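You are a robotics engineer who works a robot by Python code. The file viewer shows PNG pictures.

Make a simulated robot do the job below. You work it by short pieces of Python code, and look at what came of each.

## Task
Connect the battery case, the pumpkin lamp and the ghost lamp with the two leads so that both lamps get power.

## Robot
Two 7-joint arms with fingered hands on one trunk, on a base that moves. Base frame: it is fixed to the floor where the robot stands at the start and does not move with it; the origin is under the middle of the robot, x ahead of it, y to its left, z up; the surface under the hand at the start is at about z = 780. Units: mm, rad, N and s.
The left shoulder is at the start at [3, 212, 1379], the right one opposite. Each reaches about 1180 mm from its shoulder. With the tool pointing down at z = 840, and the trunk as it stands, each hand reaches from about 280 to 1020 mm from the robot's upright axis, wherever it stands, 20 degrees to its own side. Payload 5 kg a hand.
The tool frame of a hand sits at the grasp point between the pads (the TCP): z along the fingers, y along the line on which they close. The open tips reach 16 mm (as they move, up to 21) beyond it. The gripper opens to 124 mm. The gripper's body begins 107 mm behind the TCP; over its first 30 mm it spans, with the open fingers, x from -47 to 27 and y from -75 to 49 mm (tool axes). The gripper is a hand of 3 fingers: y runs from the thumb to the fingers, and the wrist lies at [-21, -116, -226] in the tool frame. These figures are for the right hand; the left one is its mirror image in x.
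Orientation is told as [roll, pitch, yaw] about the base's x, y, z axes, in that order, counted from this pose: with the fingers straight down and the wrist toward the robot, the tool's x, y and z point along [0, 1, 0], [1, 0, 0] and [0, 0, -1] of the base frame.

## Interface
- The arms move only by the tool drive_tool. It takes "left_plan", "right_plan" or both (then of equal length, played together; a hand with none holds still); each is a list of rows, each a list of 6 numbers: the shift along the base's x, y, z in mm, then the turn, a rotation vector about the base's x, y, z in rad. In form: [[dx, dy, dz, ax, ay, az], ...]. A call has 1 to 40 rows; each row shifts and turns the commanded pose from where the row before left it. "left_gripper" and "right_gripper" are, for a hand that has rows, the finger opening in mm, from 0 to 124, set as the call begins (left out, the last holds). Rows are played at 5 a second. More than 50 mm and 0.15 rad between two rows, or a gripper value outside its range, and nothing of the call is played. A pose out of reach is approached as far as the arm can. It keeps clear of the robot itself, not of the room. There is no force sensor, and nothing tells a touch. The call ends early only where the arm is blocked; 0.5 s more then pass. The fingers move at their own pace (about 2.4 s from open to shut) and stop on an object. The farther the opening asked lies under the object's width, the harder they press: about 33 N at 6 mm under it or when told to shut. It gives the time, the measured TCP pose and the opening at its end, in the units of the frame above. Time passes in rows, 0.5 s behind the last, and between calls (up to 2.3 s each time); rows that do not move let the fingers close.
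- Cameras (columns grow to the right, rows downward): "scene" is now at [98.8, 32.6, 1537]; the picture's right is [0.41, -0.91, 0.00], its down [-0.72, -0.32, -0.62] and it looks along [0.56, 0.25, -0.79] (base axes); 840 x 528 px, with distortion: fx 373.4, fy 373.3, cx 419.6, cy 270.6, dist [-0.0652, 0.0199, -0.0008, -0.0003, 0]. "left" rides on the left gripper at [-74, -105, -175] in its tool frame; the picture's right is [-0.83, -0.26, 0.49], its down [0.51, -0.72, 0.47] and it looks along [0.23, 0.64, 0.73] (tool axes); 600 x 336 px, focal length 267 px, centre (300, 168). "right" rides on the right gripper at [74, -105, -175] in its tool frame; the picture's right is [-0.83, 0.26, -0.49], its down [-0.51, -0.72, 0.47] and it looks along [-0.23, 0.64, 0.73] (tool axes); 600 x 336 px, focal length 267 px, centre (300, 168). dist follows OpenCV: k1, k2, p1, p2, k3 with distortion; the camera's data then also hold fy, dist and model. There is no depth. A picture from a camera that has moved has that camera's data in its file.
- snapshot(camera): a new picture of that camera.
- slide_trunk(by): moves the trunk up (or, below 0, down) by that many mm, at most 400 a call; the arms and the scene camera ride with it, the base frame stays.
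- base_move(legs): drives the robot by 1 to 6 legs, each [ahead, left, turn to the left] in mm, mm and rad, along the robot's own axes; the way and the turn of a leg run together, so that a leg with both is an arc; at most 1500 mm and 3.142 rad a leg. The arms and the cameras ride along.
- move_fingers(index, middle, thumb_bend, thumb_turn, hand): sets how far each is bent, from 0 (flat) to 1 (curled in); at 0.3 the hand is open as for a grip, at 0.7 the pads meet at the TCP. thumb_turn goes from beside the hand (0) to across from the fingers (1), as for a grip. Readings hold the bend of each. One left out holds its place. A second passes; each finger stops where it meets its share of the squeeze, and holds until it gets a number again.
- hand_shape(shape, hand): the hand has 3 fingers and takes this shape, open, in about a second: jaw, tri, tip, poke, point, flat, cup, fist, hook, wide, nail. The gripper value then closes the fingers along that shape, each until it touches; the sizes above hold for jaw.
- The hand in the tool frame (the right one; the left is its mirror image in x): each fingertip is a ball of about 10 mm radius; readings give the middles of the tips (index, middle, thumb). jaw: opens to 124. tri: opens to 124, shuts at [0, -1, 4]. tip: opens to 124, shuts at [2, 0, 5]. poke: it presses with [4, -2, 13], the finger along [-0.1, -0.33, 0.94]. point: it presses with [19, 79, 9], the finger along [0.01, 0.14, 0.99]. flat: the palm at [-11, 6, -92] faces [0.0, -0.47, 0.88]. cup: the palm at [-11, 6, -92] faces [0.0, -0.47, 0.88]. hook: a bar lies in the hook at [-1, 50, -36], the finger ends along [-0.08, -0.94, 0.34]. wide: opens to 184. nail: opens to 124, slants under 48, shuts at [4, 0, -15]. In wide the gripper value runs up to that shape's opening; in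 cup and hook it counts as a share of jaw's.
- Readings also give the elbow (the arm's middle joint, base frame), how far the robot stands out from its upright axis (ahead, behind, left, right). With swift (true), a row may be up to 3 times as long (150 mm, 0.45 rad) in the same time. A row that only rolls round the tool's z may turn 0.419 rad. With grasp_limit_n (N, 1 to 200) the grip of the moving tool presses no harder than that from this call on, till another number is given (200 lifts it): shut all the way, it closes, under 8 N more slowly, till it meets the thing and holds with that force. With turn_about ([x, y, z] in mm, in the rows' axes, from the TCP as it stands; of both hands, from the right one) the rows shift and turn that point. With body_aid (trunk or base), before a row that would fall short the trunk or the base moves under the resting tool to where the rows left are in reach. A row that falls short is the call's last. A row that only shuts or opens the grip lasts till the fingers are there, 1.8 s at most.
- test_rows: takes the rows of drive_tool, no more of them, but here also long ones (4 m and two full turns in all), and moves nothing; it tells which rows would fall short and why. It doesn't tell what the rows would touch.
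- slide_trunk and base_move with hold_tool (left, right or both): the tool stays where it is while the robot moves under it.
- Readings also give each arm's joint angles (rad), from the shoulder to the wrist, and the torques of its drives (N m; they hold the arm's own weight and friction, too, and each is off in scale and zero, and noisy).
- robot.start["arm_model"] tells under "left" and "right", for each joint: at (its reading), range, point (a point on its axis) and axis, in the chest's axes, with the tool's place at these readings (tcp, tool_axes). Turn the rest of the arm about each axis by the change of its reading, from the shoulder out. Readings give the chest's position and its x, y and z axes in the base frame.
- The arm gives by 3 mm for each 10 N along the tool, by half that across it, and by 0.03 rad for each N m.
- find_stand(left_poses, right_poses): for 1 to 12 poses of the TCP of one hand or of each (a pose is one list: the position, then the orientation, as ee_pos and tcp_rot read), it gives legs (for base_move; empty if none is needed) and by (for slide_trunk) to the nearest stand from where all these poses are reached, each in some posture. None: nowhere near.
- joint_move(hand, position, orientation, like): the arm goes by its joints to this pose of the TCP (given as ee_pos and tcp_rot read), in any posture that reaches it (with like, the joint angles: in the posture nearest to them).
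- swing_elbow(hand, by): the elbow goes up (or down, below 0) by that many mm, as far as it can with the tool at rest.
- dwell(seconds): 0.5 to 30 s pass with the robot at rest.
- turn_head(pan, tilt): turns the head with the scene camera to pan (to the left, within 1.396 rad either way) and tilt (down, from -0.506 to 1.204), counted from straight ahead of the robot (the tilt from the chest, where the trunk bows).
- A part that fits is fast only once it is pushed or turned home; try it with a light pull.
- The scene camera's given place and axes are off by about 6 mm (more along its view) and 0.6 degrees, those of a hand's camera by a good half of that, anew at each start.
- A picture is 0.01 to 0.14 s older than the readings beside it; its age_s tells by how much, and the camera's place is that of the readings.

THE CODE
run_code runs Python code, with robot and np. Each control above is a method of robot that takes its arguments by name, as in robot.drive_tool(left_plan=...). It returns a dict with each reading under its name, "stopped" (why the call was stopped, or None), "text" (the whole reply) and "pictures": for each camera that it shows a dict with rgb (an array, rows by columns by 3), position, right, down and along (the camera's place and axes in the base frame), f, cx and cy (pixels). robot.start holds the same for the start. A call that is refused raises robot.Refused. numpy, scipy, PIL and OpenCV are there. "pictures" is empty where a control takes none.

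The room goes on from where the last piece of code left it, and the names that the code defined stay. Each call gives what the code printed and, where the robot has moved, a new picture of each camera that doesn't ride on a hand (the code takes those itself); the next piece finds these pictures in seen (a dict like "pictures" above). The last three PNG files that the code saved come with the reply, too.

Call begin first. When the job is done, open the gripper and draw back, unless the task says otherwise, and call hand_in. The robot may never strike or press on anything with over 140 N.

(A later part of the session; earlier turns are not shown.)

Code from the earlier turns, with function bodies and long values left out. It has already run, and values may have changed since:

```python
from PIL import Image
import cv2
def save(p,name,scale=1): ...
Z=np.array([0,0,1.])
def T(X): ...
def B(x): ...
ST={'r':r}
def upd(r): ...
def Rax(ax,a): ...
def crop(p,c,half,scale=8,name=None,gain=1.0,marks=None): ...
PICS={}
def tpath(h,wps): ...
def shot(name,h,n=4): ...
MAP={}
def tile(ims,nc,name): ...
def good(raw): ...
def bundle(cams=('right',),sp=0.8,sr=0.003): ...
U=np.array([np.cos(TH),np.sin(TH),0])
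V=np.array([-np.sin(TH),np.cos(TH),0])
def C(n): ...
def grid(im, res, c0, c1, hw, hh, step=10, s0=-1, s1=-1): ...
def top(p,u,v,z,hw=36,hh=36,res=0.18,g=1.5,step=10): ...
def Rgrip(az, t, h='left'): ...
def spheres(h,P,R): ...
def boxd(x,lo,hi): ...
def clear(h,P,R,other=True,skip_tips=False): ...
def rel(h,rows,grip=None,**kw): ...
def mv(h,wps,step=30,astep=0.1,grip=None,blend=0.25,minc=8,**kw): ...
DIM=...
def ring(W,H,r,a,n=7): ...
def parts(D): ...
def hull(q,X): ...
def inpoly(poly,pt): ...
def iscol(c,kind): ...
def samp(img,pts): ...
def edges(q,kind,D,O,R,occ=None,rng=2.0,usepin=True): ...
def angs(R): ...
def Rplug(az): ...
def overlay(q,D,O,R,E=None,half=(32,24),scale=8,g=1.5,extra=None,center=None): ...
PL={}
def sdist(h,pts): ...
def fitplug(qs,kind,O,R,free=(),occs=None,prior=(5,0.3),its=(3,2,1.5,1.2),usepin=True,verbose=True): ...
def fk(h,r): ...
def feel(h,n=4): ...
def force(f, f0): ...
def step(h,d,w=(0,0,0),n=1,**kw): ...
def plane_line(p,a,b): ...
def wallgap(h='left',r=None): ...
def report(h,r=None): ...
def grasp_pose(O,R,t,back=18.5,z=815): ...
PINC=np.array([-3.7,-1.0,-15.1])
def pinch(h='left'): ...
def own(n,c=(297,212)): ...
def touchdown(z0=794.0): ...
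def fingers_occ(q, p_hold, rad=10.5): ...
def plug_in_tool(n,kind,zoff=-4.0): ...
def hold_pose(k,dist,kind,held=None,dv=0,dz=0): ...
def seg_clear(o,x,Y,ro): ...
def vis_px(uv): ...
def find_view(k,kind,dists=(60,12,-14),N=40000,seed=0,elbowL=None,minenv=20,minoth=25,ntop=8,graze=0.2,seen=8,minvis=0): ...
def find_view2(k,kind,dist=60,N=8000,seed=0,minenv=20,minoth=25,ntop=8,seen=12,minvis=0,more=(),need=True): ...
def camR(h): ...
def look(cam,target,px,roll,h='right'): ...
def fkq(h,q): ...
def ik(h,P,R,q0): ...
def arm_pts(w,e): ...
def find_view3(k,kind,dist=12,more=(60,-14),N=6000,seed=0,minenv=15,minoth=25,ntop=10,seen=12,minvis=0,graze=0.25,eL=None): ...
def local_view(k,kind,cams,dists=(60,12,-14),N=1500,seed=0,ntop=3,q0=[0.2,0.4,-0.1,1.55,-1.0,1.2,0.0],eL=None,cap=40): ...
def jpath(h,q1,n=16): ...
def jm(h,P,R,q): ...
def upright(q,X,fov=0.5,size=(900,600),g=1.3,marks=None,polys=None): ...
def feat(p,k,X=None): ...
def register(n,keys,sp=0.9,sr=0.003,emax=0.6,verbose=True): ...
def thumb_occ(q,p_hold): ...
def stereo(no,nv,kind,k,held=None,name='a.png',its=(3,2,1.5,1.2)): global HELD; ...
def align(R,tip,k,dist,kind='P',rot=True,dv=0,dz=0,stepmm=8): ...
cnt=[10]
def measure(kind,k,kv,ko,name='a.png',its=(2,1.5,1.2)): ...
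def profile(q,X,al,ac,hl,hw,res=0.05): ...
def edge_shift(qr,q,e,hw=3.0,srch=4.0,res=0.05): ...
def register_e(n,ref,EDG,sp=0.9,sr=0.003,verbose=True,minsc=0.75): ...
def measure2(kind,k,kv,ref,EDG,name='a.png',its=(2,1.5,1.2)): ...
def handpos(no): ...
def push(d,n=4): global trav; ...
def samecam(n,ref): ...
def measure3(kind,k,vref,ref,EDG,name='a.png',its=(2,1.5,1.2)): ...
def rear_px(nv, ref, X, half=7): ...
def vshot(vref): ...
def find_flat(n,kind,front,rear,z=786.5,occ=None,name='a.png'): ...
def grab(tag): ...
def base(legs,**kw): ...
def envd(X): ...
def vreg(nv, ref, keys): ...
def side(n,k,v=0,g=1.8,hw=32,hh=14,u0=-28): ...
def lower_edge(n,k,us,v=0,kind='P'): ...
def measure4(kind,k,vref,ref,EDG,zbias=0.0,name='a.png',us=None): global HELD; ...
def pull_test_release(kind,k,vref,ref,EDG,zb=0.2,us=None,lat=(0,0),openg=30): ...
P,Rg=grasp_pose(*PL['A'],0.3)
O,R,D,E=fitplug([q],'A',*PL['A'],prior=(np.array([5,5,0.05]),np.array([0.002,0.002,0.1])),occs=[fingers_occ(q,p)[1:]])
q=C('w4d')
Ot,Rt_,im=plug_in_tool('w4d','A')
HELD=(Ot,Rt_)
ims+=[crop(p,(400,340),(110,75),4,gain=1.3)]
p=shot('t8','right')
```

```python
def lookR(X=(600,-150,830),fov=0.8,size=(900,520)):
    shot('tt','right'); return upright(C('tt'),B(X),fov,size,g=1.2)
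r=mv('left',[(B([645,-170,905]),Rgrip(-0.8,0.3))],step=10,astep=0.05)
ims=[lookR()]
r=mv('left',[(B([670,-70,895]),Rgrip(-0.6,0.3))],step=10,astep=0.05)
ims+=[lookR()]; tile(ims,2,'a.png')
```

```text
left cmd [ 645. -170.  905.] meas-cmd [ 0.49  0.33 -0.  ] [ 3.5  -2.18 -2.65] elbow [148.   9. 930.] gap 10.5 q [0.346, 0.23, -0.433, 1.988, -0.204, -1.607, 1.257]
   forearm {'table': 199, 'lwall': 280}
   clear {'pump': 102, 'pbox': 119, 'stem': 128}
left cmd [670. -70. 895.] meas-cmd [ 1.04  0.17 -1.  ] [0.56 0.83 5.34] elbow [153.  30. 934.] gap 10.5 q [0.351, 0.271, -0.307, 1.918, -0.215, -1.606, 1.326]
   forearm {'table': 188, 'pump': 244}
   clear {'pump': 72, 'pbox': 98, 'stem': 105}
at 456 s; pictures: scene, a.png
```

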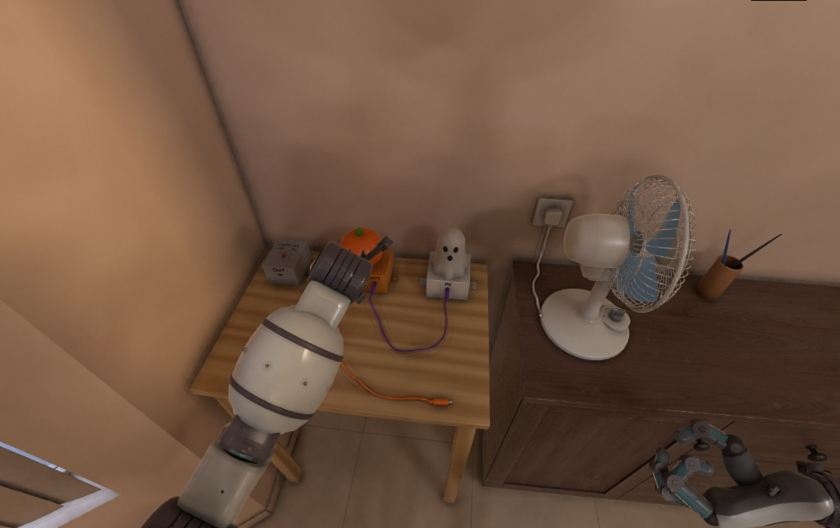

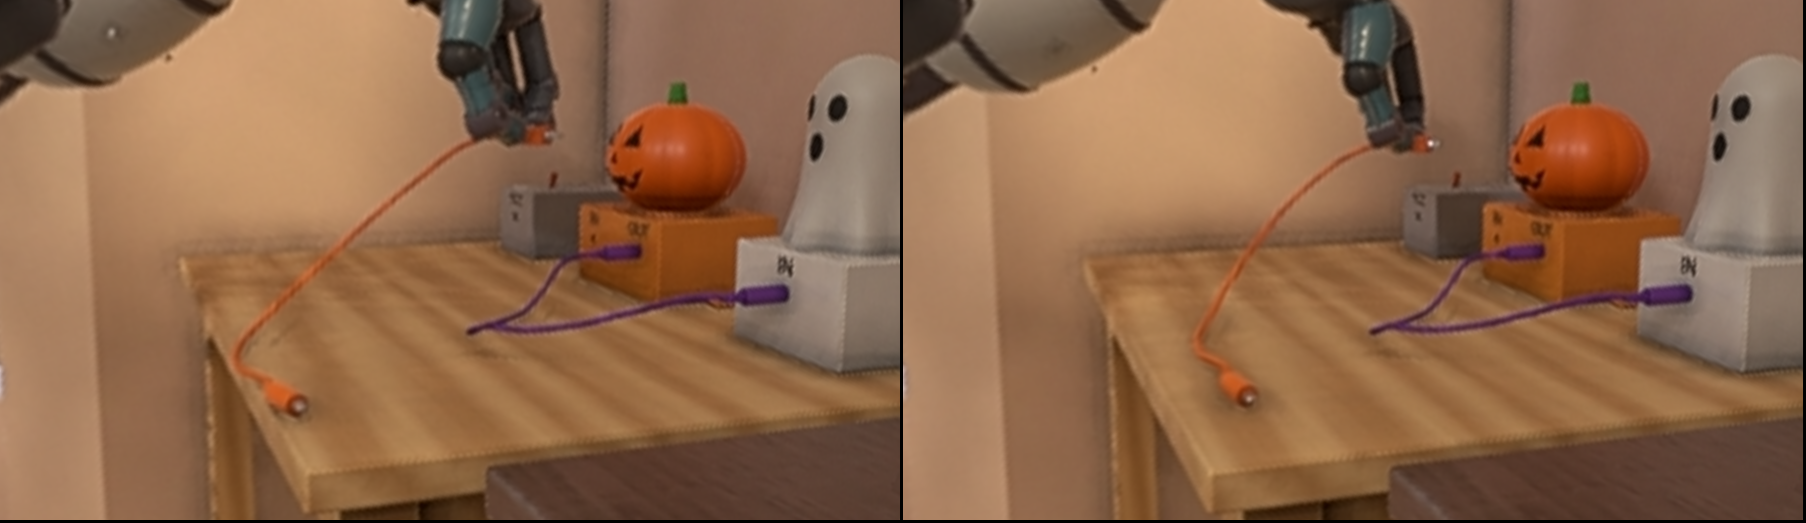

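```python
r=mv('left',[(B([690,50,875]),Rgrip(-0.4,0.3))],step=10,astep=0.05)
ims=[lookR((600,-100,830))]
Pg,Rgg=hold_pose('bat',60,'A'); print(T(Pg))
r=mv('left',[(Pg+B([5,0,30]),Rgg)],step=10,astep=0.05)
ims+=[lookR((600,-100,830))]; tile(ims,2,'a.png'); save(shot('w6','left'),'b.png',2)
```

```text
left cmd [690.  50. 875.] meas-cmd [1.24 1.84 1.  ] [-5.52  2.34 -1.66] elbow [153.  59. 944.] gap 11.2 q [0.356, 0.325, -0.166, 1.803, -0.195, -1.559, 1.381]
   forearm {'table': 178, 'lwall': 190}
   clear {'bat': 70, 'pump': 73, 'pbox': 87}
[685.42 155.83 808.55]
left cmd [690.42 155.83 838.55] meas-cmd [ 0.16 -1.46  0.55] [ 1.41 -6.26 -2.03] elbow [177.  43. 947.] gap 10.6 q [0.408, 0.281, -0.049, 1.604, -0.356, -1.635, 1.644]
   forearm {'table': 154, 'lwall': 166}
   clear {'lwall': 53, 'table': 63, 'bat': 66}
at 466 s; pictures: scene, a.png, b.png
```

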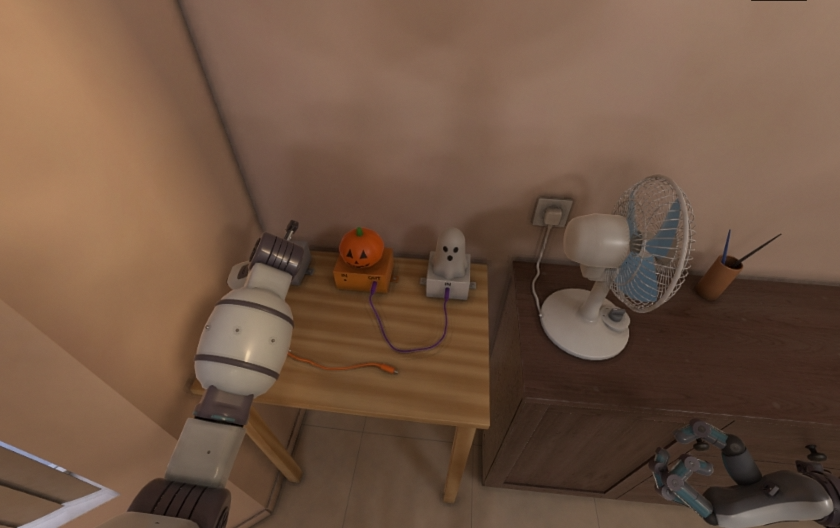

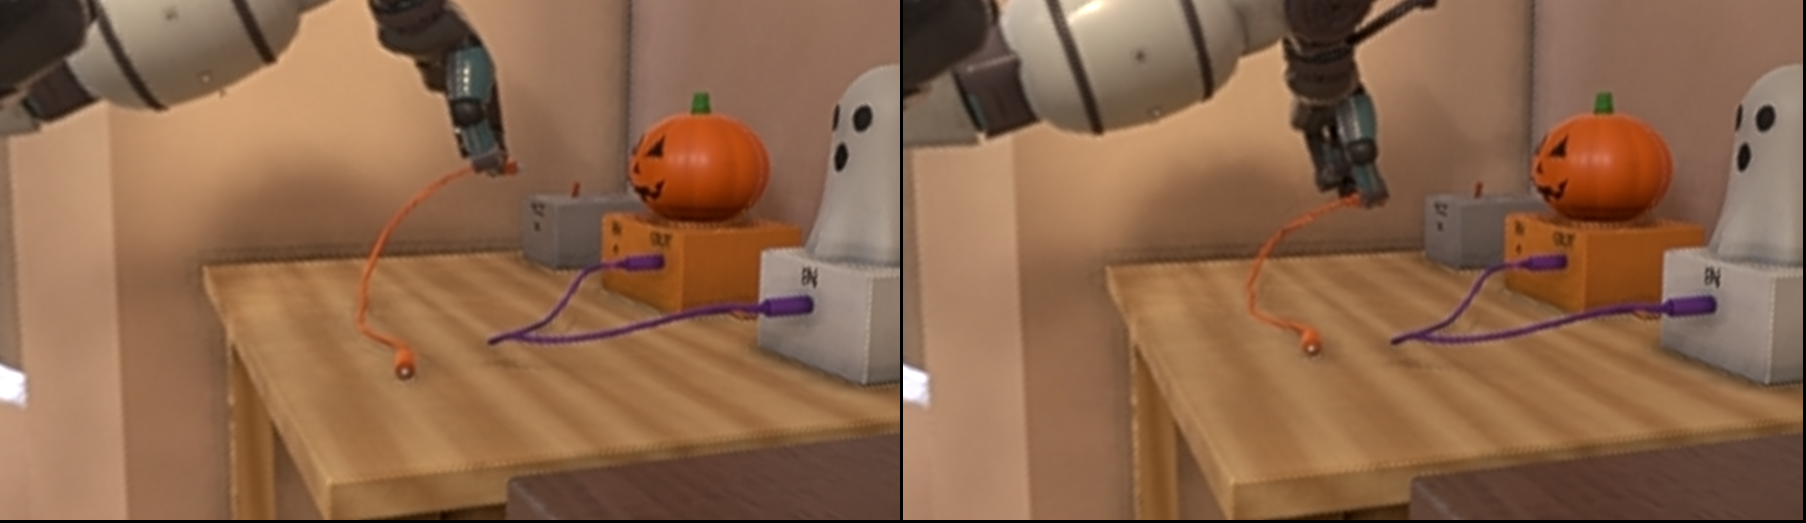

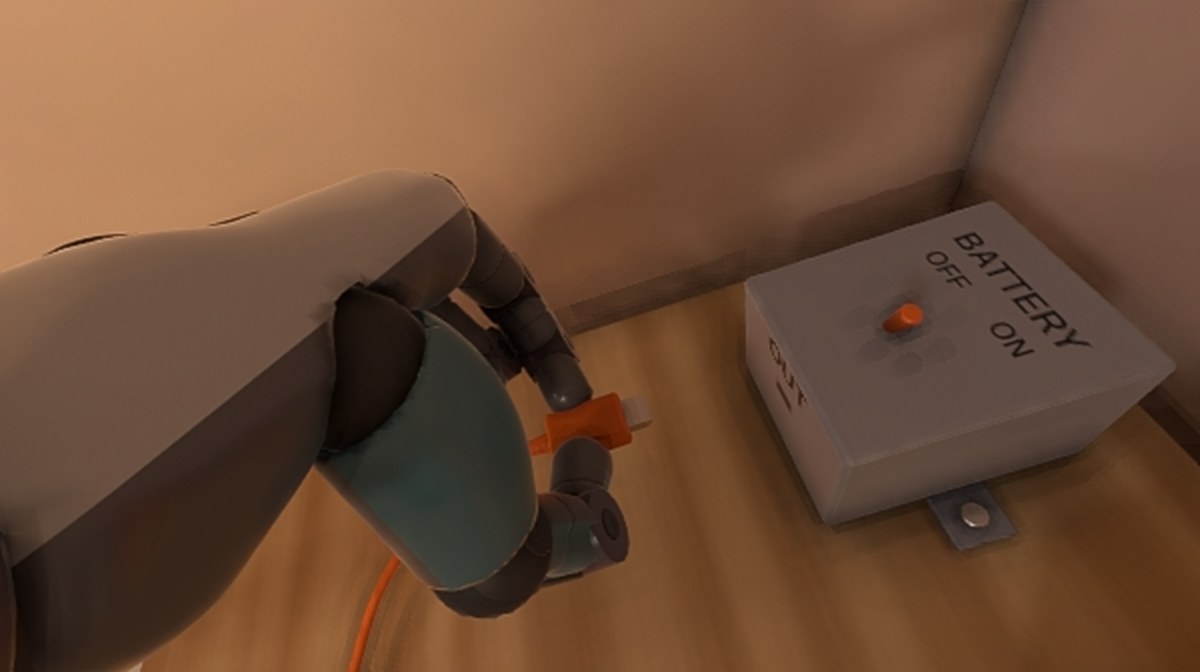

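```python
r=mv('left',[(Pg,Rgg)],step=10)
_envd2=envd
LEAD=np.array([[735,-104,820],[715,-106,815],[690,-113,805],[660,-124,796],[630,-138,790],[600,-160,790],[585,-200,790],[595,-250,792],[630,-285,798],[690,-292,818],[735,-294,820],[755,-104,820],[755,-294,820]],float)
def envd(X):
    ds=_envd2(X); x=T(X); ds['lead']=np.linalg.norm(x[:,None]-LEAD[None],axis=2).min(1)-6; return ds
BV=local_view('bat','A',[[630,-90,830],[600,-100,828],[590,-150,832],[660,-70,828]],ntop=2,N=2000,cap=45)
```

```text
left cmd [685.42 155.83 808.55] meas-cmd [-0.34 -1.17 -0.45] [2.01 0.79 1.82] elbow [170.  45. 947.] gap 10.6 q [0.386, 0.278, -0.056, 1.564, -0.36, -1.592, 1.676]
   forearm {'table': 138, 'pump': 154}
   clear {'table': 33, 'lwall': 53, 'bat': 73}
0 [630. -90. 830.] P [585. 105. 912.] z [0.35 0.74 0.57] x [ 0.81  0.06 -0.58] env 18 oth 11 s 1.38 [ 66. 116.] arm 35 [ 0.39 -0.25 -0.49  1.1  -1.45  1.02 -1.15]
1 [630. -90. 830.] P [589. 108. 909.] z [0.39 0.77 0.51] x [ 0.76  0.05 -0.65] env 18 oth 10 s 1.37 [ 64. 143.] arm 42 [ 0.4  -0.23 -0.52  1.12 -1.48  1.   -1.01]
2 [ 600. -100.  828.] P [577. 111. 872.] z [0.5  0.85 0.2 ] x [ 0.52 -0.11 -0.84] env 21 oth 30 s 1.24 [ 76. 272.] arm 63 [ 0.44 -0.13 -0.69  1.23 -1.65  0.89 -0.44]
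3 [ 600. -100.  828.] P [573. 111. 871.] z [0.48 0.85 0.22] x [ 0.56 -0.1  -0.82] env 16 oth 31 s 1.25 [ 67. 265.] arm 60 [ 0.43 -0.14 -0.68  1.23 -1.65  0.9  -0.5 ]
4 [ 590. -150.  832.] P [760. -63. 935.] z [ 0.87  0.47 -0.13] x [-0.46  0.7  -0.54] env 11 oth 27 s 1.24 [ 61. 139.] arm 45 [ 0.39 -0.23 -0.25  1.19 -0.95  0.7   0.28]
5 [ 590. -150.  832.] P [753. -59. 942.] z [ 0.88  0.47 -0.09] x [-0.43  0.69 -0.58] env 10 oth 21 s 1.27 [ 60. 140.] arm 47 [ 0.38 -0.22 -0.25  1.2  -0.96  0.72  0.23]
6 [660. -70. 828.] P [605. 134. 879.] z [0.36 0.89 0.29] x [ 0.62  0.   -0.79] env 16 oth -0 s 1.52 [ 69. 234.] arm 65 [ 0.56 -0.22 -0.63  0.99 -1.53  1.04 -0.72]
7 [660. -70. 828.] P [816.  65. 895.] z [ 0.66  0.69 -0.3 ] x [-0.74  0.53 -0.42] env -6 oth 1 s 1.35 [138. 179.] arm 62 [ 0.84 -0.34 -0.26  0.42 -0.89  0.89  0.32]
at 468 s; pictures: scene
```

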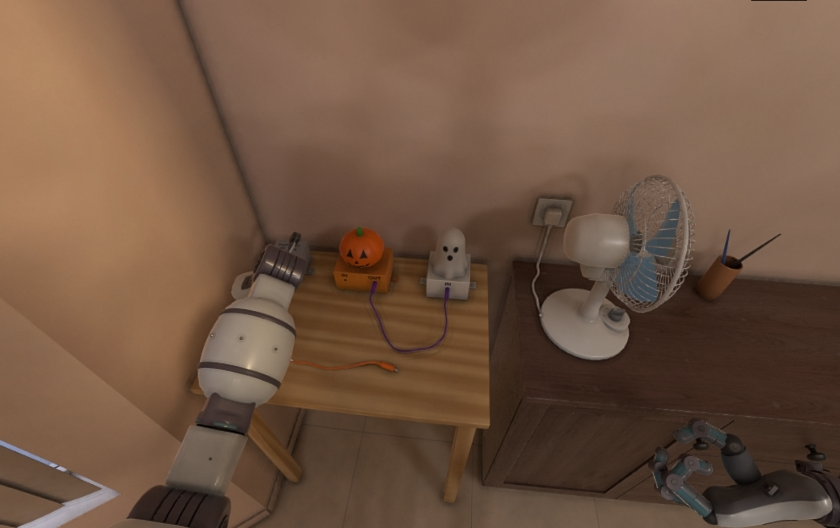

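```python
Pv,Rv,qv=BV[2]
print(tpath('right',[(B([450,-380,950]),Rv),(Pv+B([-50,-170,25]),Rv),(Pv,Rv)]))
r=mv('right',[(B([450,-380,950]),Rv),(Pv+B([-50,-170,25]),Rv)],step=25)
```

```text
every row is in reach
right cmd [527.08 -58.82 896.75] meas-cmd [-1.72  0.07  0.05] [-0.17 -0.79 -1.44] elbow [ 140. -589.  920.] gap 19.5 q [0.304, 0.209, -0.681, 1.656, -1.552, 0.911, -0.312]
   forearm {'table': 86, 'lead': 118}
   clear {'table': 46, 'lead': 50, 'cab': 67}
at 476 s; pictures: scene
```

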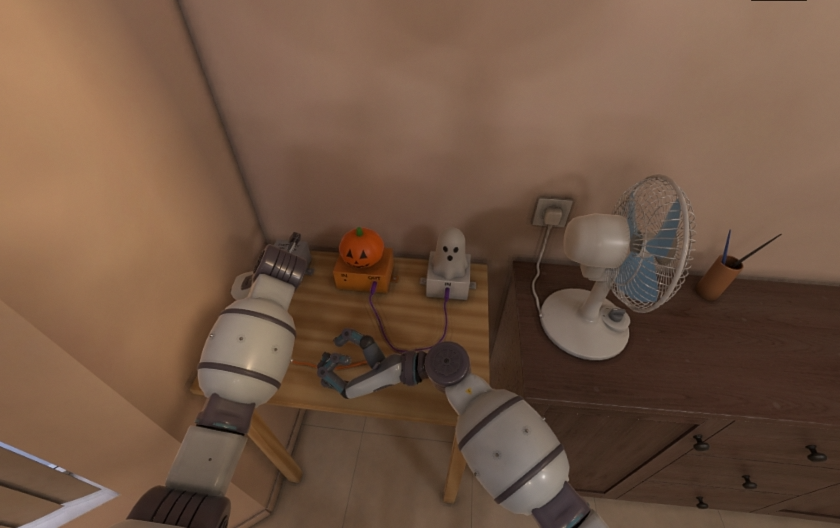

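```python
r=mv('right',[(Pv+B([-5,-20,10]),Rv),(Pv+B([0,-8,0]),Rv)],step=15)
upd(robot.dwell(seconds=0.5)); shot('bv1','right',6); shot('b1','left',6)
register('bv1',['bat','bO']); register('b1',['bat','bO'])
save(PICS['bv1'],'c.png',2)
O,R,tip=stereo('b1','bv1','A','bat',its=(3,3,2,1.5,1.2))
Image.fromarray(upright(C('bv1'),MAP['bat']-45*U,0.45,(1200,550),g=1.8,marks=[MAP['bat'],tip])).save('b.png')
```

```text
right cmd [577.08 103.18 871.75] meas-cmd [ 1.67 -0.11 -0.35] [-2.58 -3.98 -0.43] elbow [ 230. -465.  948.] gap 19.5 q [0.52, -0.037, -0.852, 1.246, -1.478, 0.763, -0.436]
   forearm {'table': 61, 'lead': 63}
   clear {'lead': 20, 'table': 21, 'other': 31}
bv1 shift [-0.16 -0.57  0.47] [1.47 0.82 2.07] {'bat': ([0.11, 0.05], 78, 0.0), 'bO': ([-0.21, -0.11], 139, 0.0)}
b1 shift [ 0.01  0.   -0.55] [-1.45  0.57  0.33] {'bat': ([0.01, 0.2], 69, 0.0), 'bO': ([-0.02, -0.33], 131, 0.0)}
A front [704.46 152.79 821.03] tip [713.86 152.8  821.27] az,el,roll(deg) [ 0.01  1.5  -0.78] n [85, 32] rms 0.38 sd [0.13 0.19 0.22] [1.22 0.46 0.58] {}
tip - hole [-61.05  -3.96   1.2 ]  front - hole [-70.44  -3.96   0.96]
at 479 s; pictures: scene, c.png, a.png, b.png
```

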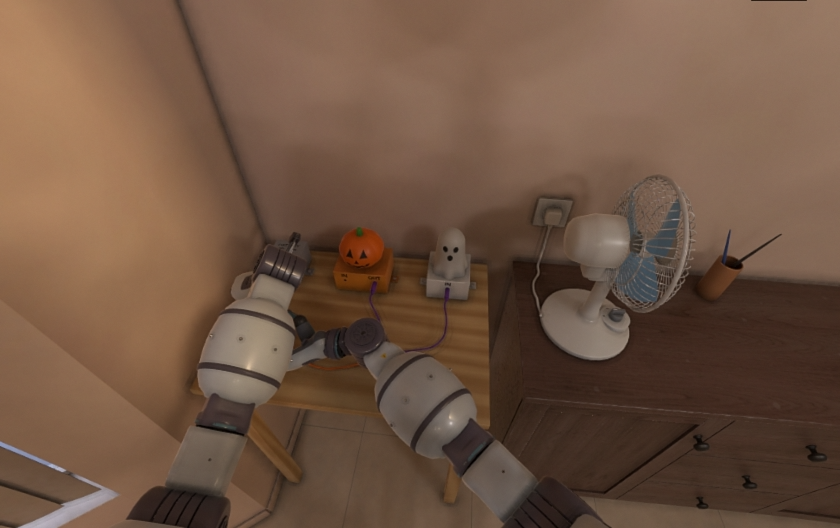

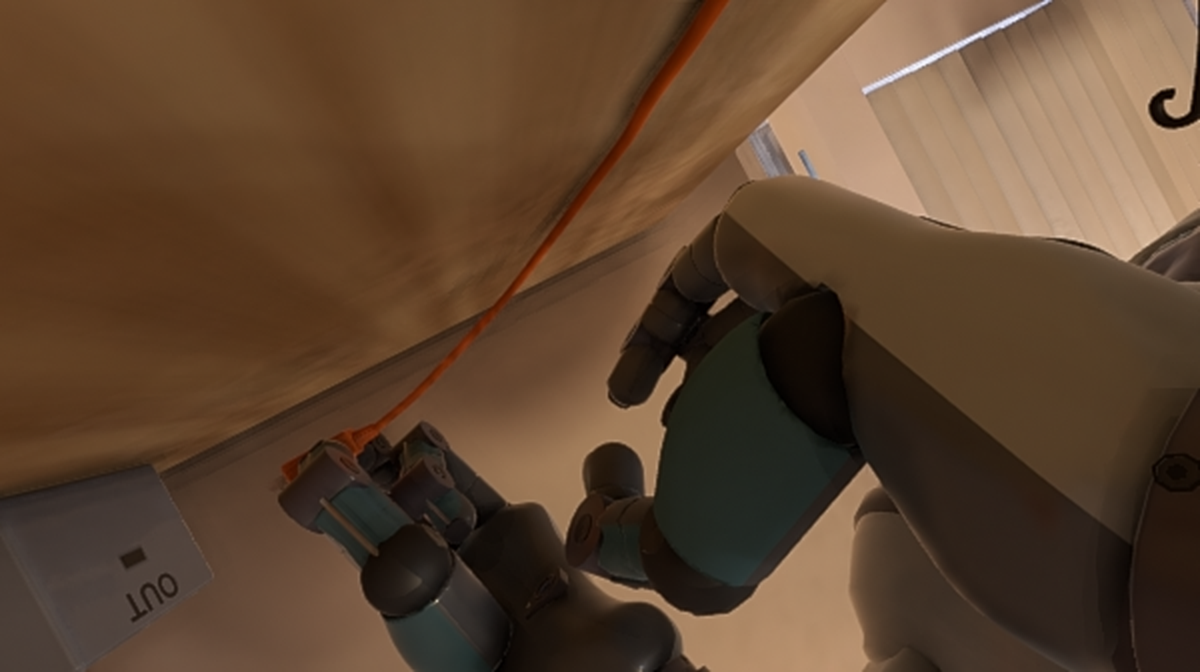

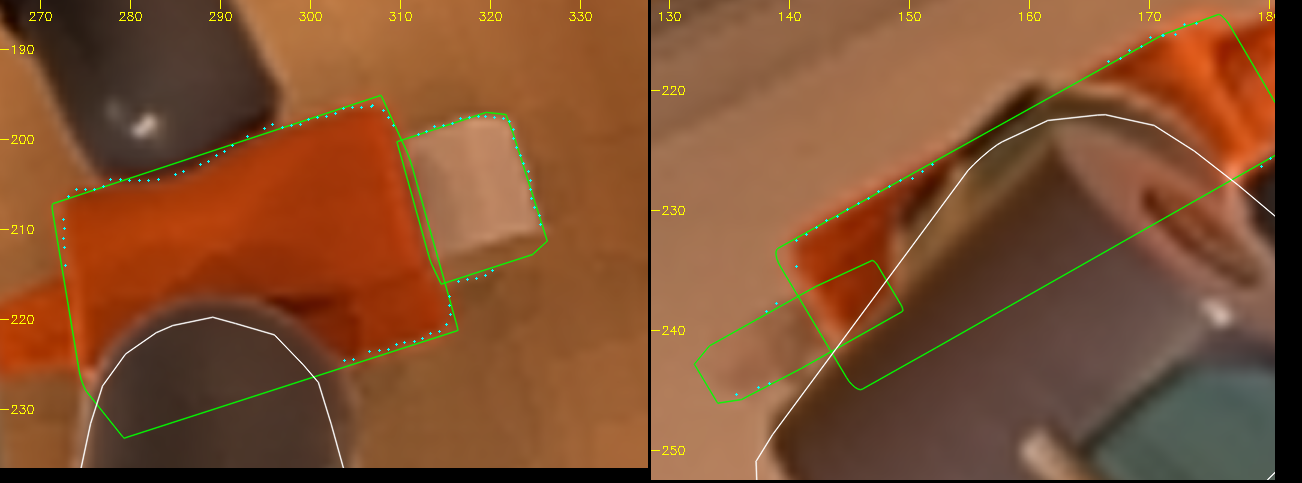

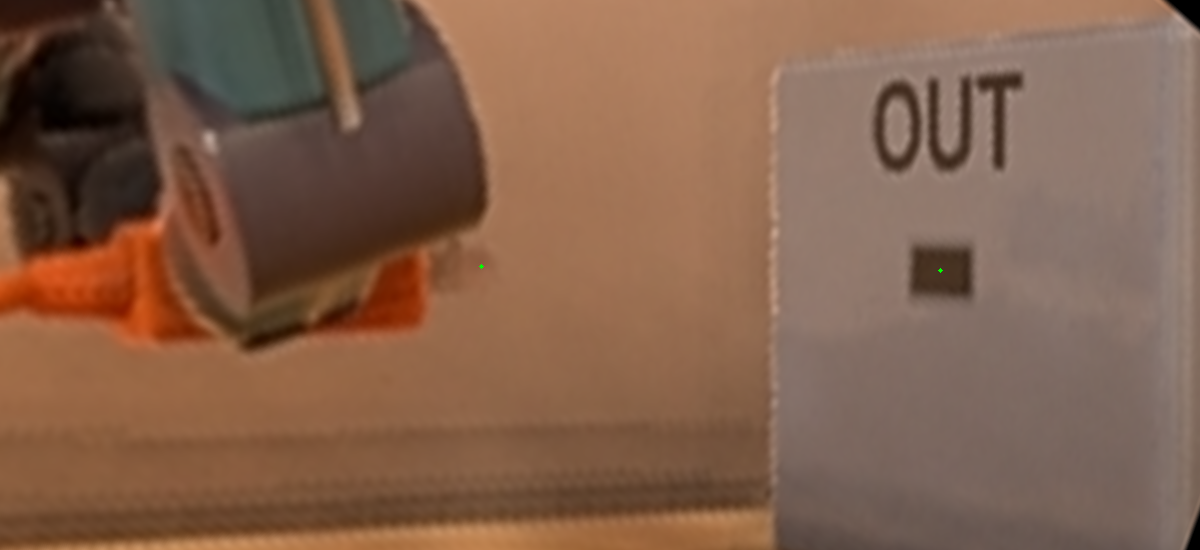

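```python
Rfix=R@Rax([1,0,0],-0.5*angs(R)[2])
align(Rfix,tip,'bat',12,kind='A'); report('left')
upd(robot.dwell(seconds=0.5)); shot('b2','left',6); shot('bv2','right',6); register('bv2',['bat','bO'])
ims=[top(C(n),805,130,850.5,hw=40,hh=40,res=0.15,g=1.6) for n in ['b1','b2']]+[top(C(n),810,110,780.5,hw=40,hh=40,res=0.15,g=1.8) for n in ['b1','b2']]
tile(ims,2,'b.png'); tile([side('bv2','bat',g=2)],1,'c.png')
```

```text
shift [48.72  4.04 -0.43] turn deg [ 0.39  1.5  -0.  ]
left cmd [734.06 159.58 808.01] meas-cmd [ 0.81  1.47 -0.41] [ 2.45 -4.1   1.03] elbow [223.  37. 966.] gap 10.8 q [0.508, 0.26, -0.072, 1.401, -0.375, -1.559, 1.665]
   forearm {'pump': 115, 'stem': 129}
bv2 no marks
at 482 s; pictures: scene, b.png, c.png
```

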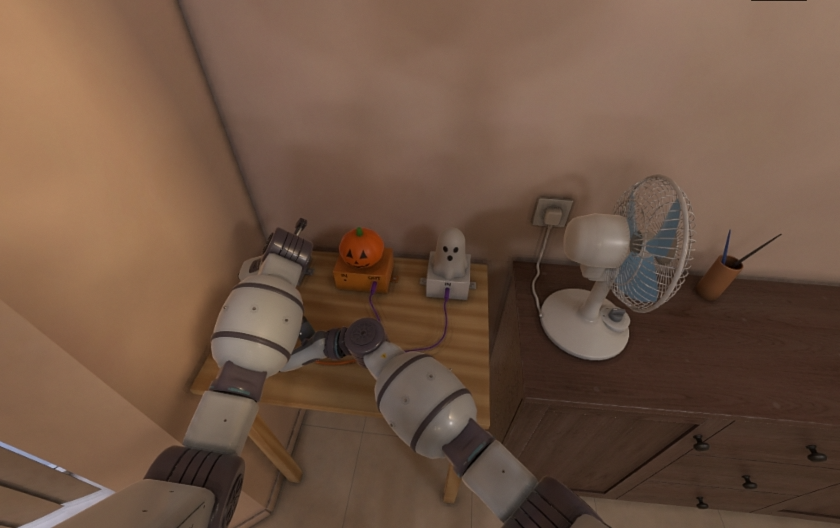

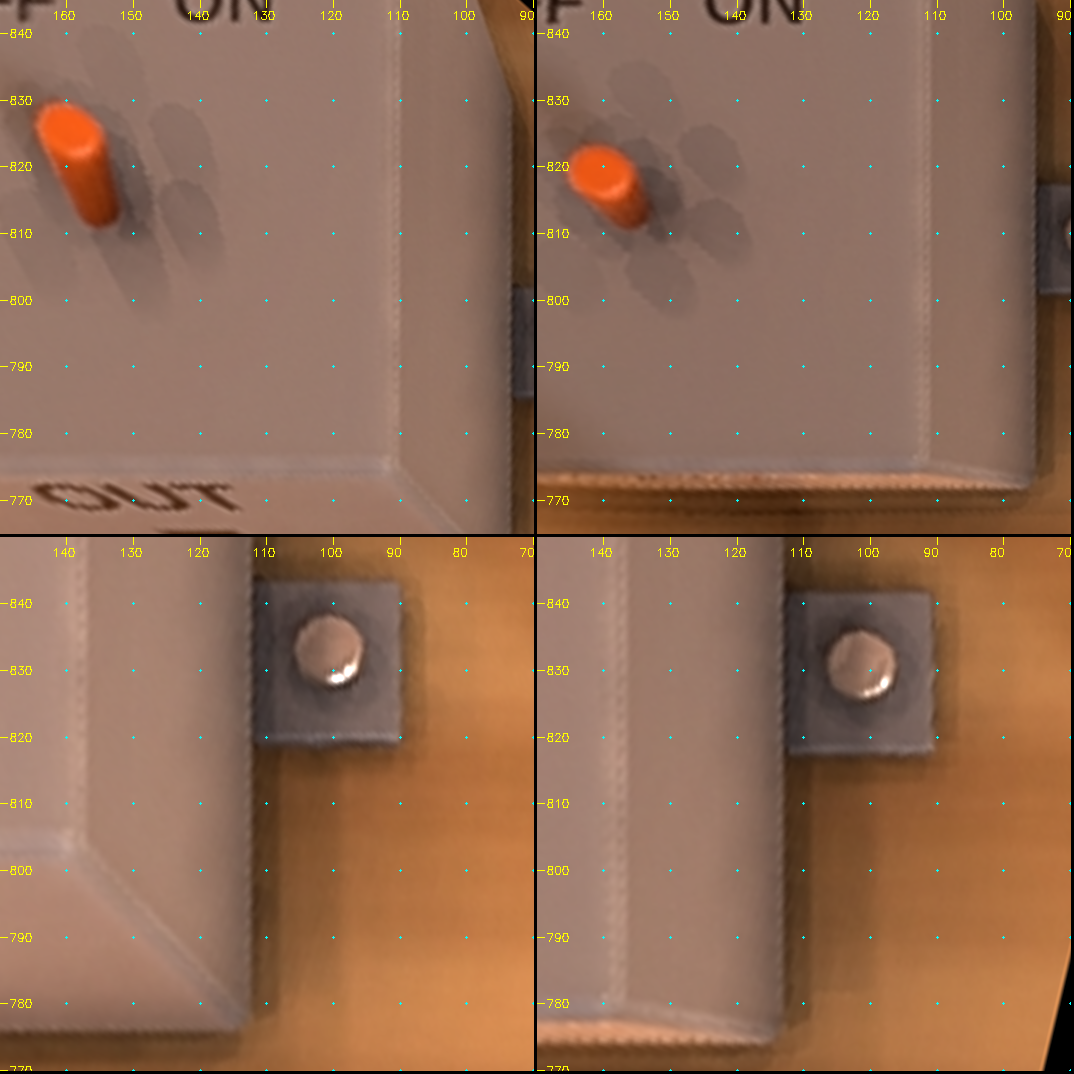

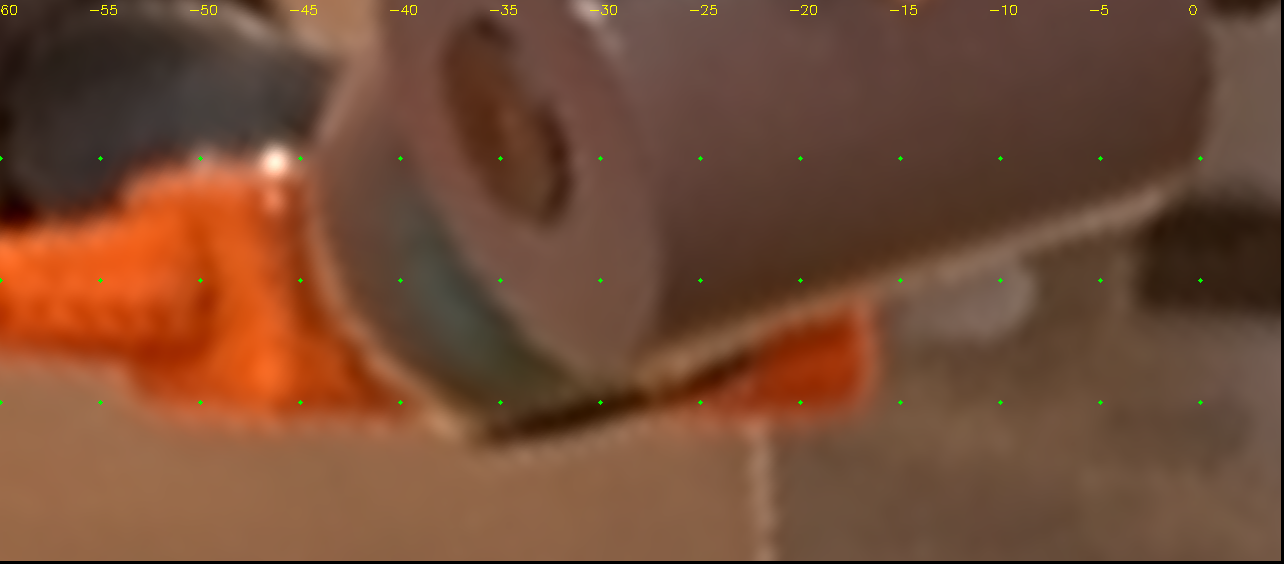

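```python
DIM['A'].update(L=29.0,W=17.4,H=11.5)
EDGB={'tr1':(B([790,111,850.5]),U,V,8),'tr2':(B([820,111,850.5]),U,V,10),'br1':(B([797,112,780.5]),U,V,12),'br2':(B([855,112,780.5]),U,V,8),
      'tabR':(B([831,89.8,780.5]),U,V,7),'tabF':(B([819.5,99,782]),V,U,6),'tabB':(B([843,99,782]),V,U,6)}
Sb=T(MAP['bat'])
EDGVB={'slotlo':(MAP['bat']+B([0,-2,-2.7]),V,Z,3),'right':(B([775.3,111.5,805]),Z,V,10),'bottom':(B([775.3,135,781]),V,Z,15),'bottom2':(B([775.3,185,781]),V,Z,12),'left':(B([775.3,201.5,797]),Z,V,8),'top':(B([775.3,122,850.5]),V,Z,7)}
def measure5(kind,k,vref,EV,ref,EDG,zbias=0.0,name='a.png',us=None):
    global HELD
    cnt[0]+=1; no,nv='o%d'%cnt[0],'v%d'%cnt[0]
    shot(nv,'right',6); shot(no,'left',6); samecam(nv,vref); register_e(nv,vref,EV,verbose=VERB,minsc=0.85); register_e(no,ref,EDG,verbose=VERB)
    po=PICS[no]; qo=C(no); O,R=po['P']+po['R']@HELD[0],po['R']@HELD[1]; D=DIM[kind]; roll=angs(R)[2]
    us=us or [-27,-25.5,-5,-3.5]; vo=-D['W']/2+1 if kind=='A' else 0
    O,R,_,E=fitplug([qo],kind,O,R,occs=[fingers_occ(qo,po)[1:]],prior=(np.array([4,4,0.02]),np.array([0.001,0.001,0.2])),its=(3,2),verbose=False)
    e=T(O-MAP[k]); lo=np.array(lower_edge(nv,k,[e[0]+x for x in us],e[1]+vo))+D['H']/2-zbias
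    sl,z0=np.polyfit(us,lo,1)
    O=O.copy(); O[2]=MAP[k][2]+z0; az=angs(R)[0]; R=Rax(Rplug(az)[:,1],-np.arctan(sl))@Rplug(az)@Rax([1,0,0],roll)
    O,R,D,E=fitplug([qo],kind,O,R,occs=[fingers_occ(qo,po)[1:]],prior=(np.array([4,4,0.02]),np.array([0.001,0.001,0.2])),its=(3,2,1.5,1.2),verbose=False)
    tip=O+R[:,0]*D['Lp']; print('edge',lo,'az,el,roll',np.degrees(angs(R)),'tip - hole',T(tip-MAP[k]),' front - hole',T(O-MAP[k]))
    HELD=(po['R'].T@(O-po['P']),po['R'].T@R)
    tile([overlay(qo,D,O,R,E[0],half=(36,26),scale=9,g=1.6),cv2.resize(side(nv,k,g=2,u0=-24),None,fx=0.7,fy=0.7)],2,name)
    return O,R,tip,no,nv
VERB=True; USA=[-27.5,-26,-4.5,-3]
O,R,tip,no,nv=measure5('A','bat','bv1',EDGVB,'b1',EDGB,us=USA)
```

```text
v39 shift [-0.21 -0.65  0.25] [1.11 0.36 1.25] {'slotlo': (0.05, 0.99), 'bottom': (0.0, 0.99), 'bottom2': (-0.05, 0.93), 'left': (0.01, 0.93)}
o39 shift [2.   0.59 0.73] [0.35 0.73 0.25] {'tr1': (-0.01, 0.97), 'tr2': (-0.01, 0.99), 'br1': (-0.0, 0.99), 'br2': (-0.07, 0.99), 'tabR': (0.09, 0.99), 'tabF': (-0.08, 0.97), 'tabB': (0.07, 0.95)}
edge [-1.8  -1.7   1.95  2.4 ] az,el,roll [-2.3   9.68  0.6 ] tip - hole [-10.61  -0.4    4.35]  front - hole [-19.86  -0.03   2.77]
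at 483 s; pictures: a.png
```

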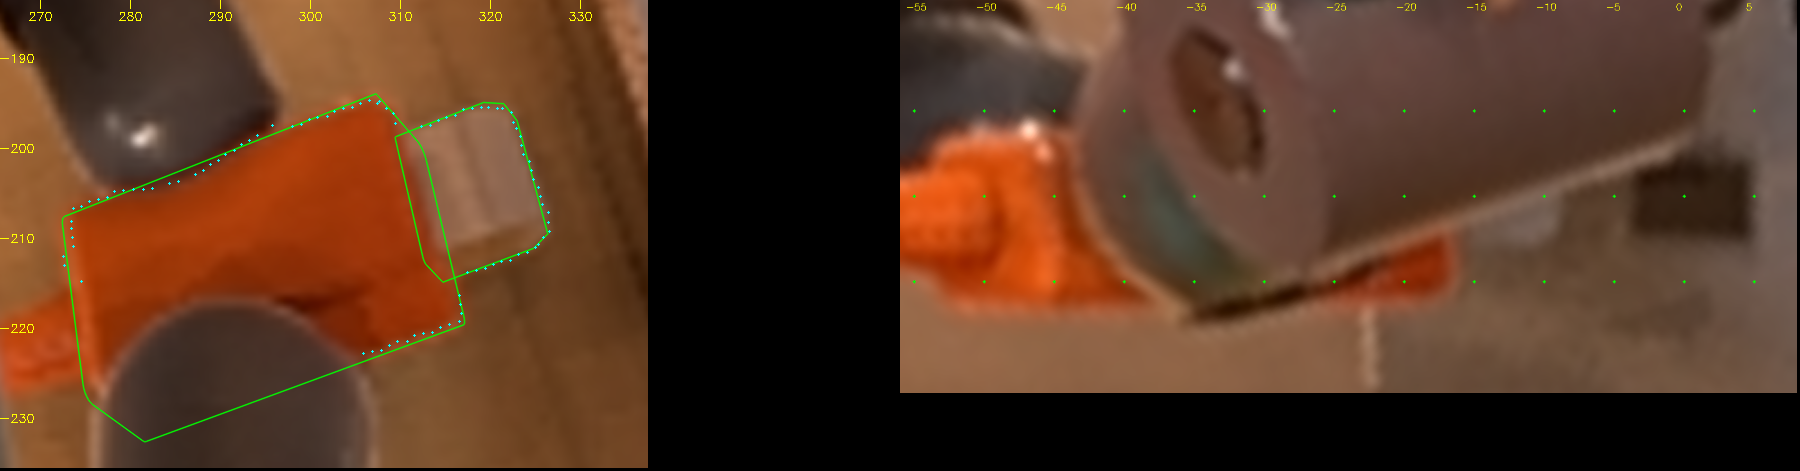

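```python
def lower_edge(n,k,us,v=0,kind='P'):
    out=[]
    for u_ in us:
        pr=profile(C(n),MAP[k]+u_*U+v*V-6.5*Z,U,Z,0.6,4.0); g=np.linalg.norm(pr,axis=1)
        pk=[j for j in range(6,len(g)-6) if g[j]>=g[max(0,j-8):j+9].max() and g[j]>0.45*g.max()]
        j=pk[0] if pk else int(np.argmax(g)); w=np.clip(g-0.7*g[j],0,None)*(np.abs(np.arange(len(g))-j)<=16)
        out.append(round(float(-10.5+0.05*(w*np.arange(len(g))).sum()/w.sum()),2))
    return out
po=PICS[no]; O=MAP['bat']+B([-20,0,-1.5]); R=Rplug(0.03); HELD=(po['R'].T@(O-po['P']),po['R'].T@R)
USA=[-27.5,-26,-3.5,-2.2]; VERB=False
O,R,tip,no,nv=measure5('A','bat','bv1',EDGVB,'b1',EDGB,us=USA)
```

```text
edge [-1.86 -1.72 -1.   -1.03] az,el,roll [2.11 1.86 0.03] tip - hole [-10.39   2.56  -0.62]  front - hole [-19.78   2.22  -0.93]
at 483 s; pictures: a.png
```

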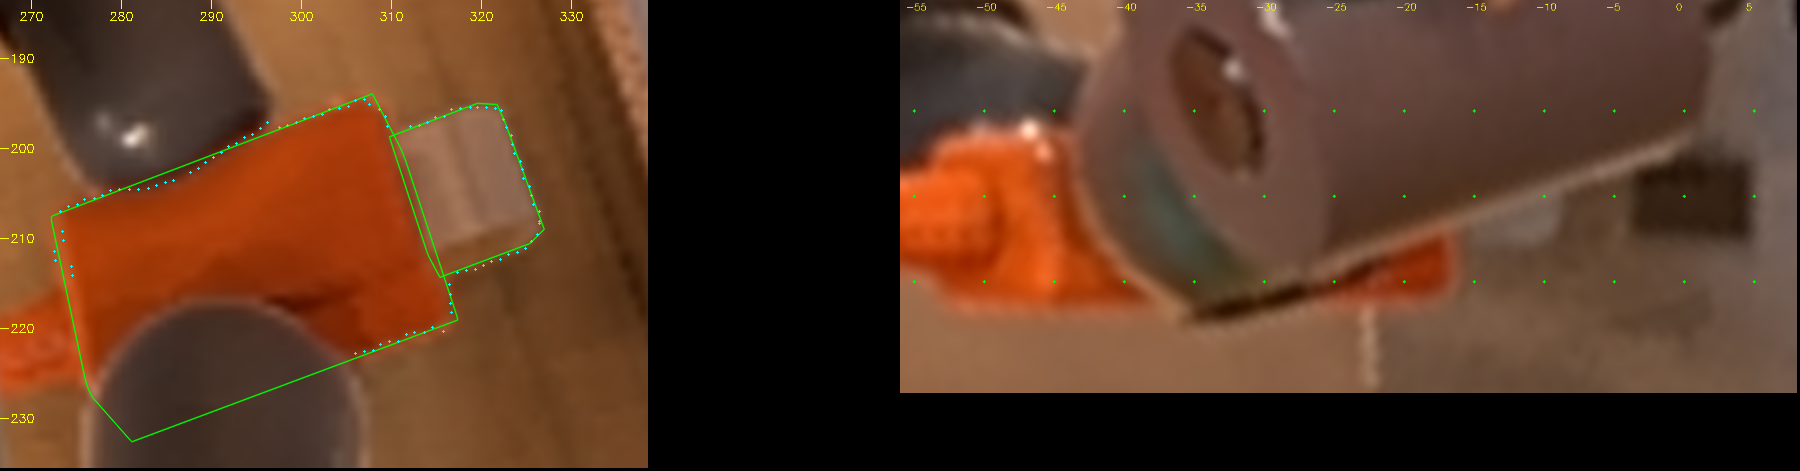

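```python
ims=[crop(PICS[n],(297,212),(40,30),6,gain=1.6) for n in ['b1','b2',no]]
for i in range(2):
    upd(robot.dwell(seconds=2)); O,R,tip,no,nv=measure5('A','bat','bv1',EDGVB,'b1',EDGB,us=USA)
    print(ST['r']['left_fingertips'],ST['r']['left_finger_gap'])
    ims.append(crop(PICS[no],(297,212),(40,30),6,gain=1.6))
tile(ims,3,'b.png')
```

```text
edge [-1.84 -1.74 -1.04 -0.94] az,el,roll [2.42 1.93 0.04] tip - hole [-10.32   2.67  -0.58]  front - hole [-19.7    2.28  -0.9 ]
[[-5.7, 14.3, -14.5], [13.4, -2.2, -71.1], [-4.7, -19.0, -16.3]] 10.9
edge [-1.87 -1.88 -1.34 -1.3 ] az,el,roll [2.69 1.33 0.03] tip - hole [-10.59   2.64  -1.04]  front - hole [-19.98   2.19  -1.25]
[[-5.7, 14.3, -14.5], [13.4, -2.2, -71.1], [-4.0, -19.5, -15.9]] 10.7
at 487 s; pictures: scene, a.png, b.png
```

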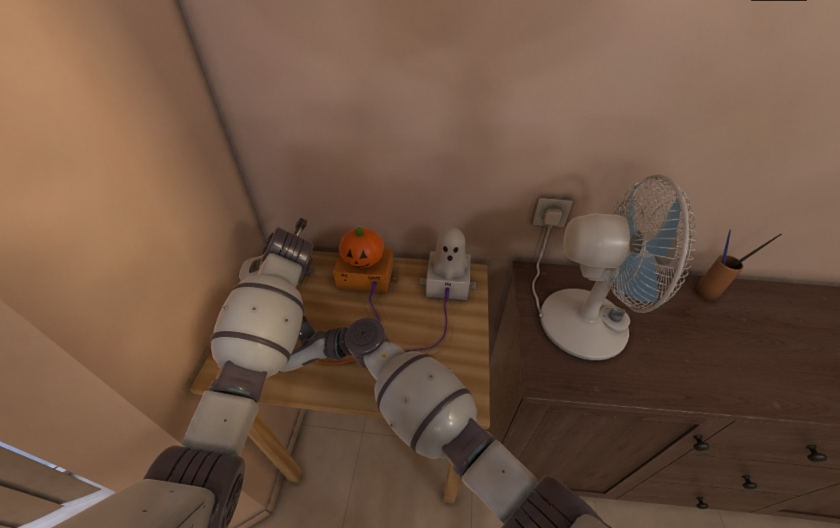

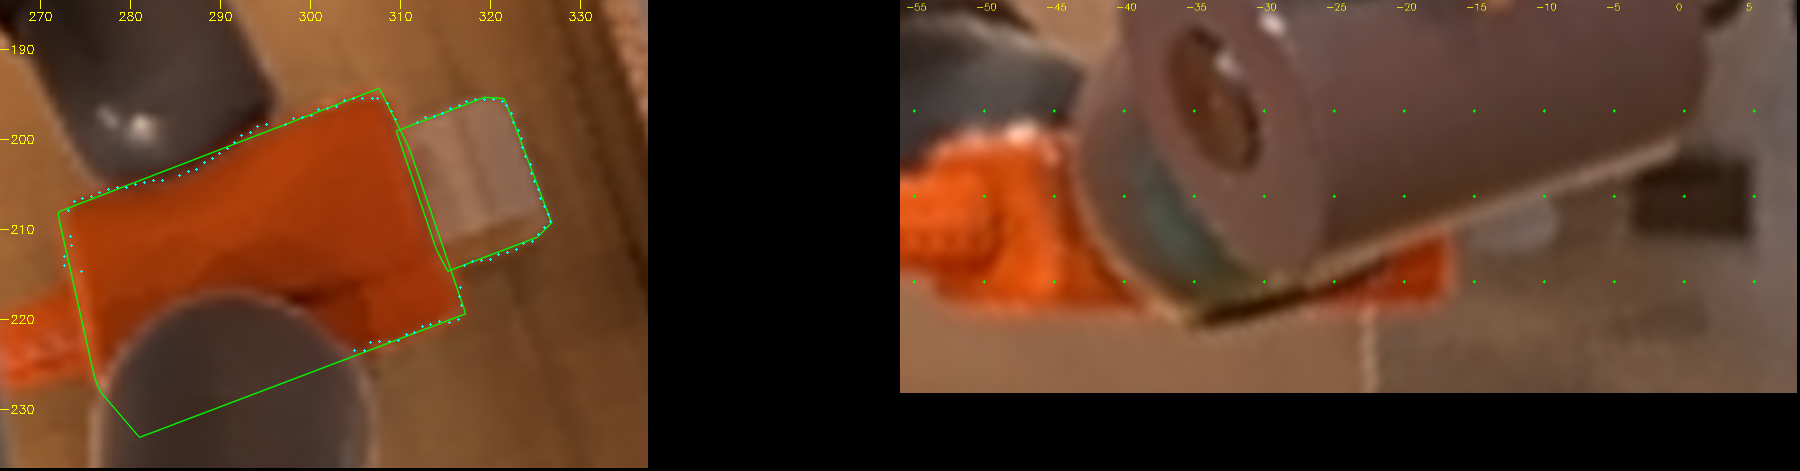

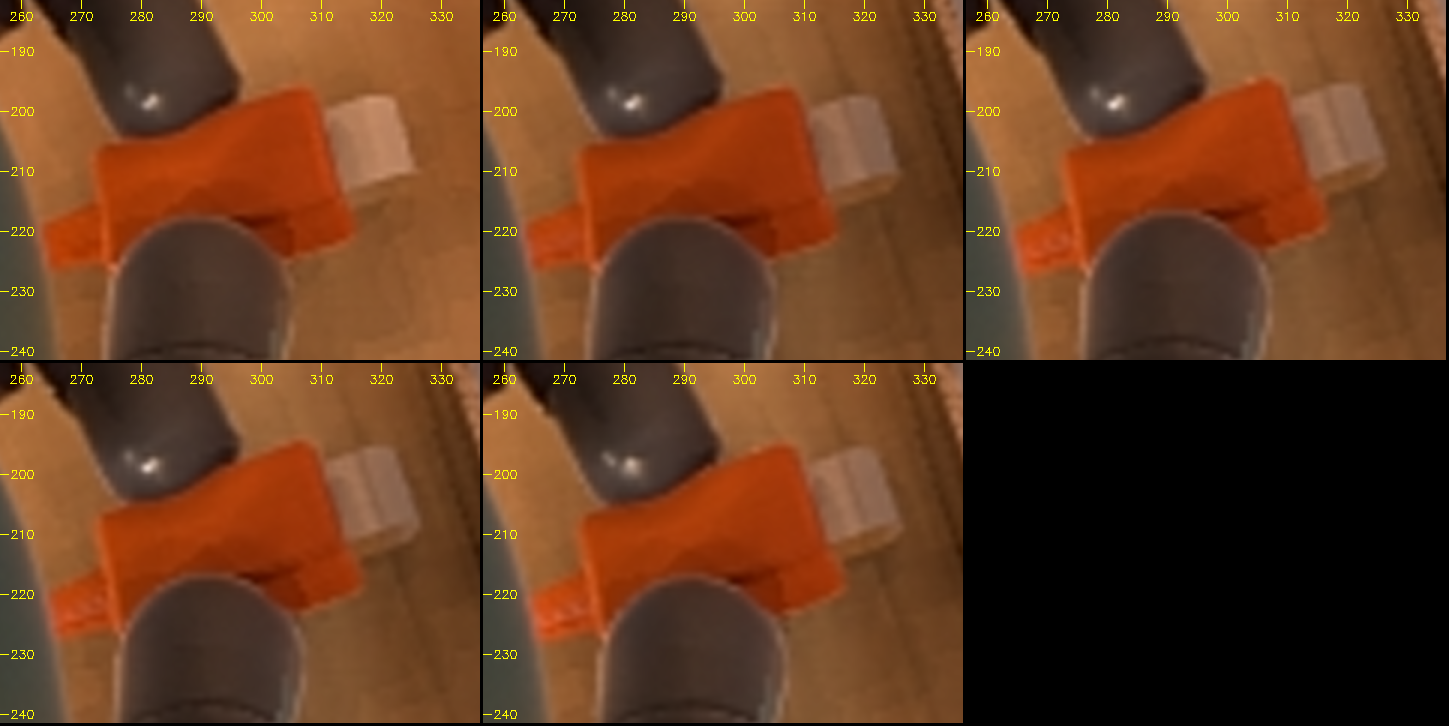

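```python
align(R,tip,'bat',4.0,kind='A'); upd(robot.dwell(seconds=1))
O,R,tip,no,nv=measure5('A','bat','bv1',EDGVB,'b1',EDGB,us=USA)
```

```text
shift [ 6.39 -1.22  1.74] turn deg [-0.06  1.33 -2.69]
edge [0.71 0.73 0.35 0.46] az,el,roll [-2.02 -0.74 -0.28] tip - hole [-5.4  -1.02  0.25]  front - hole [-14.79  -0.69   0.37]
at 489 s; pictures: scene, a.png
```

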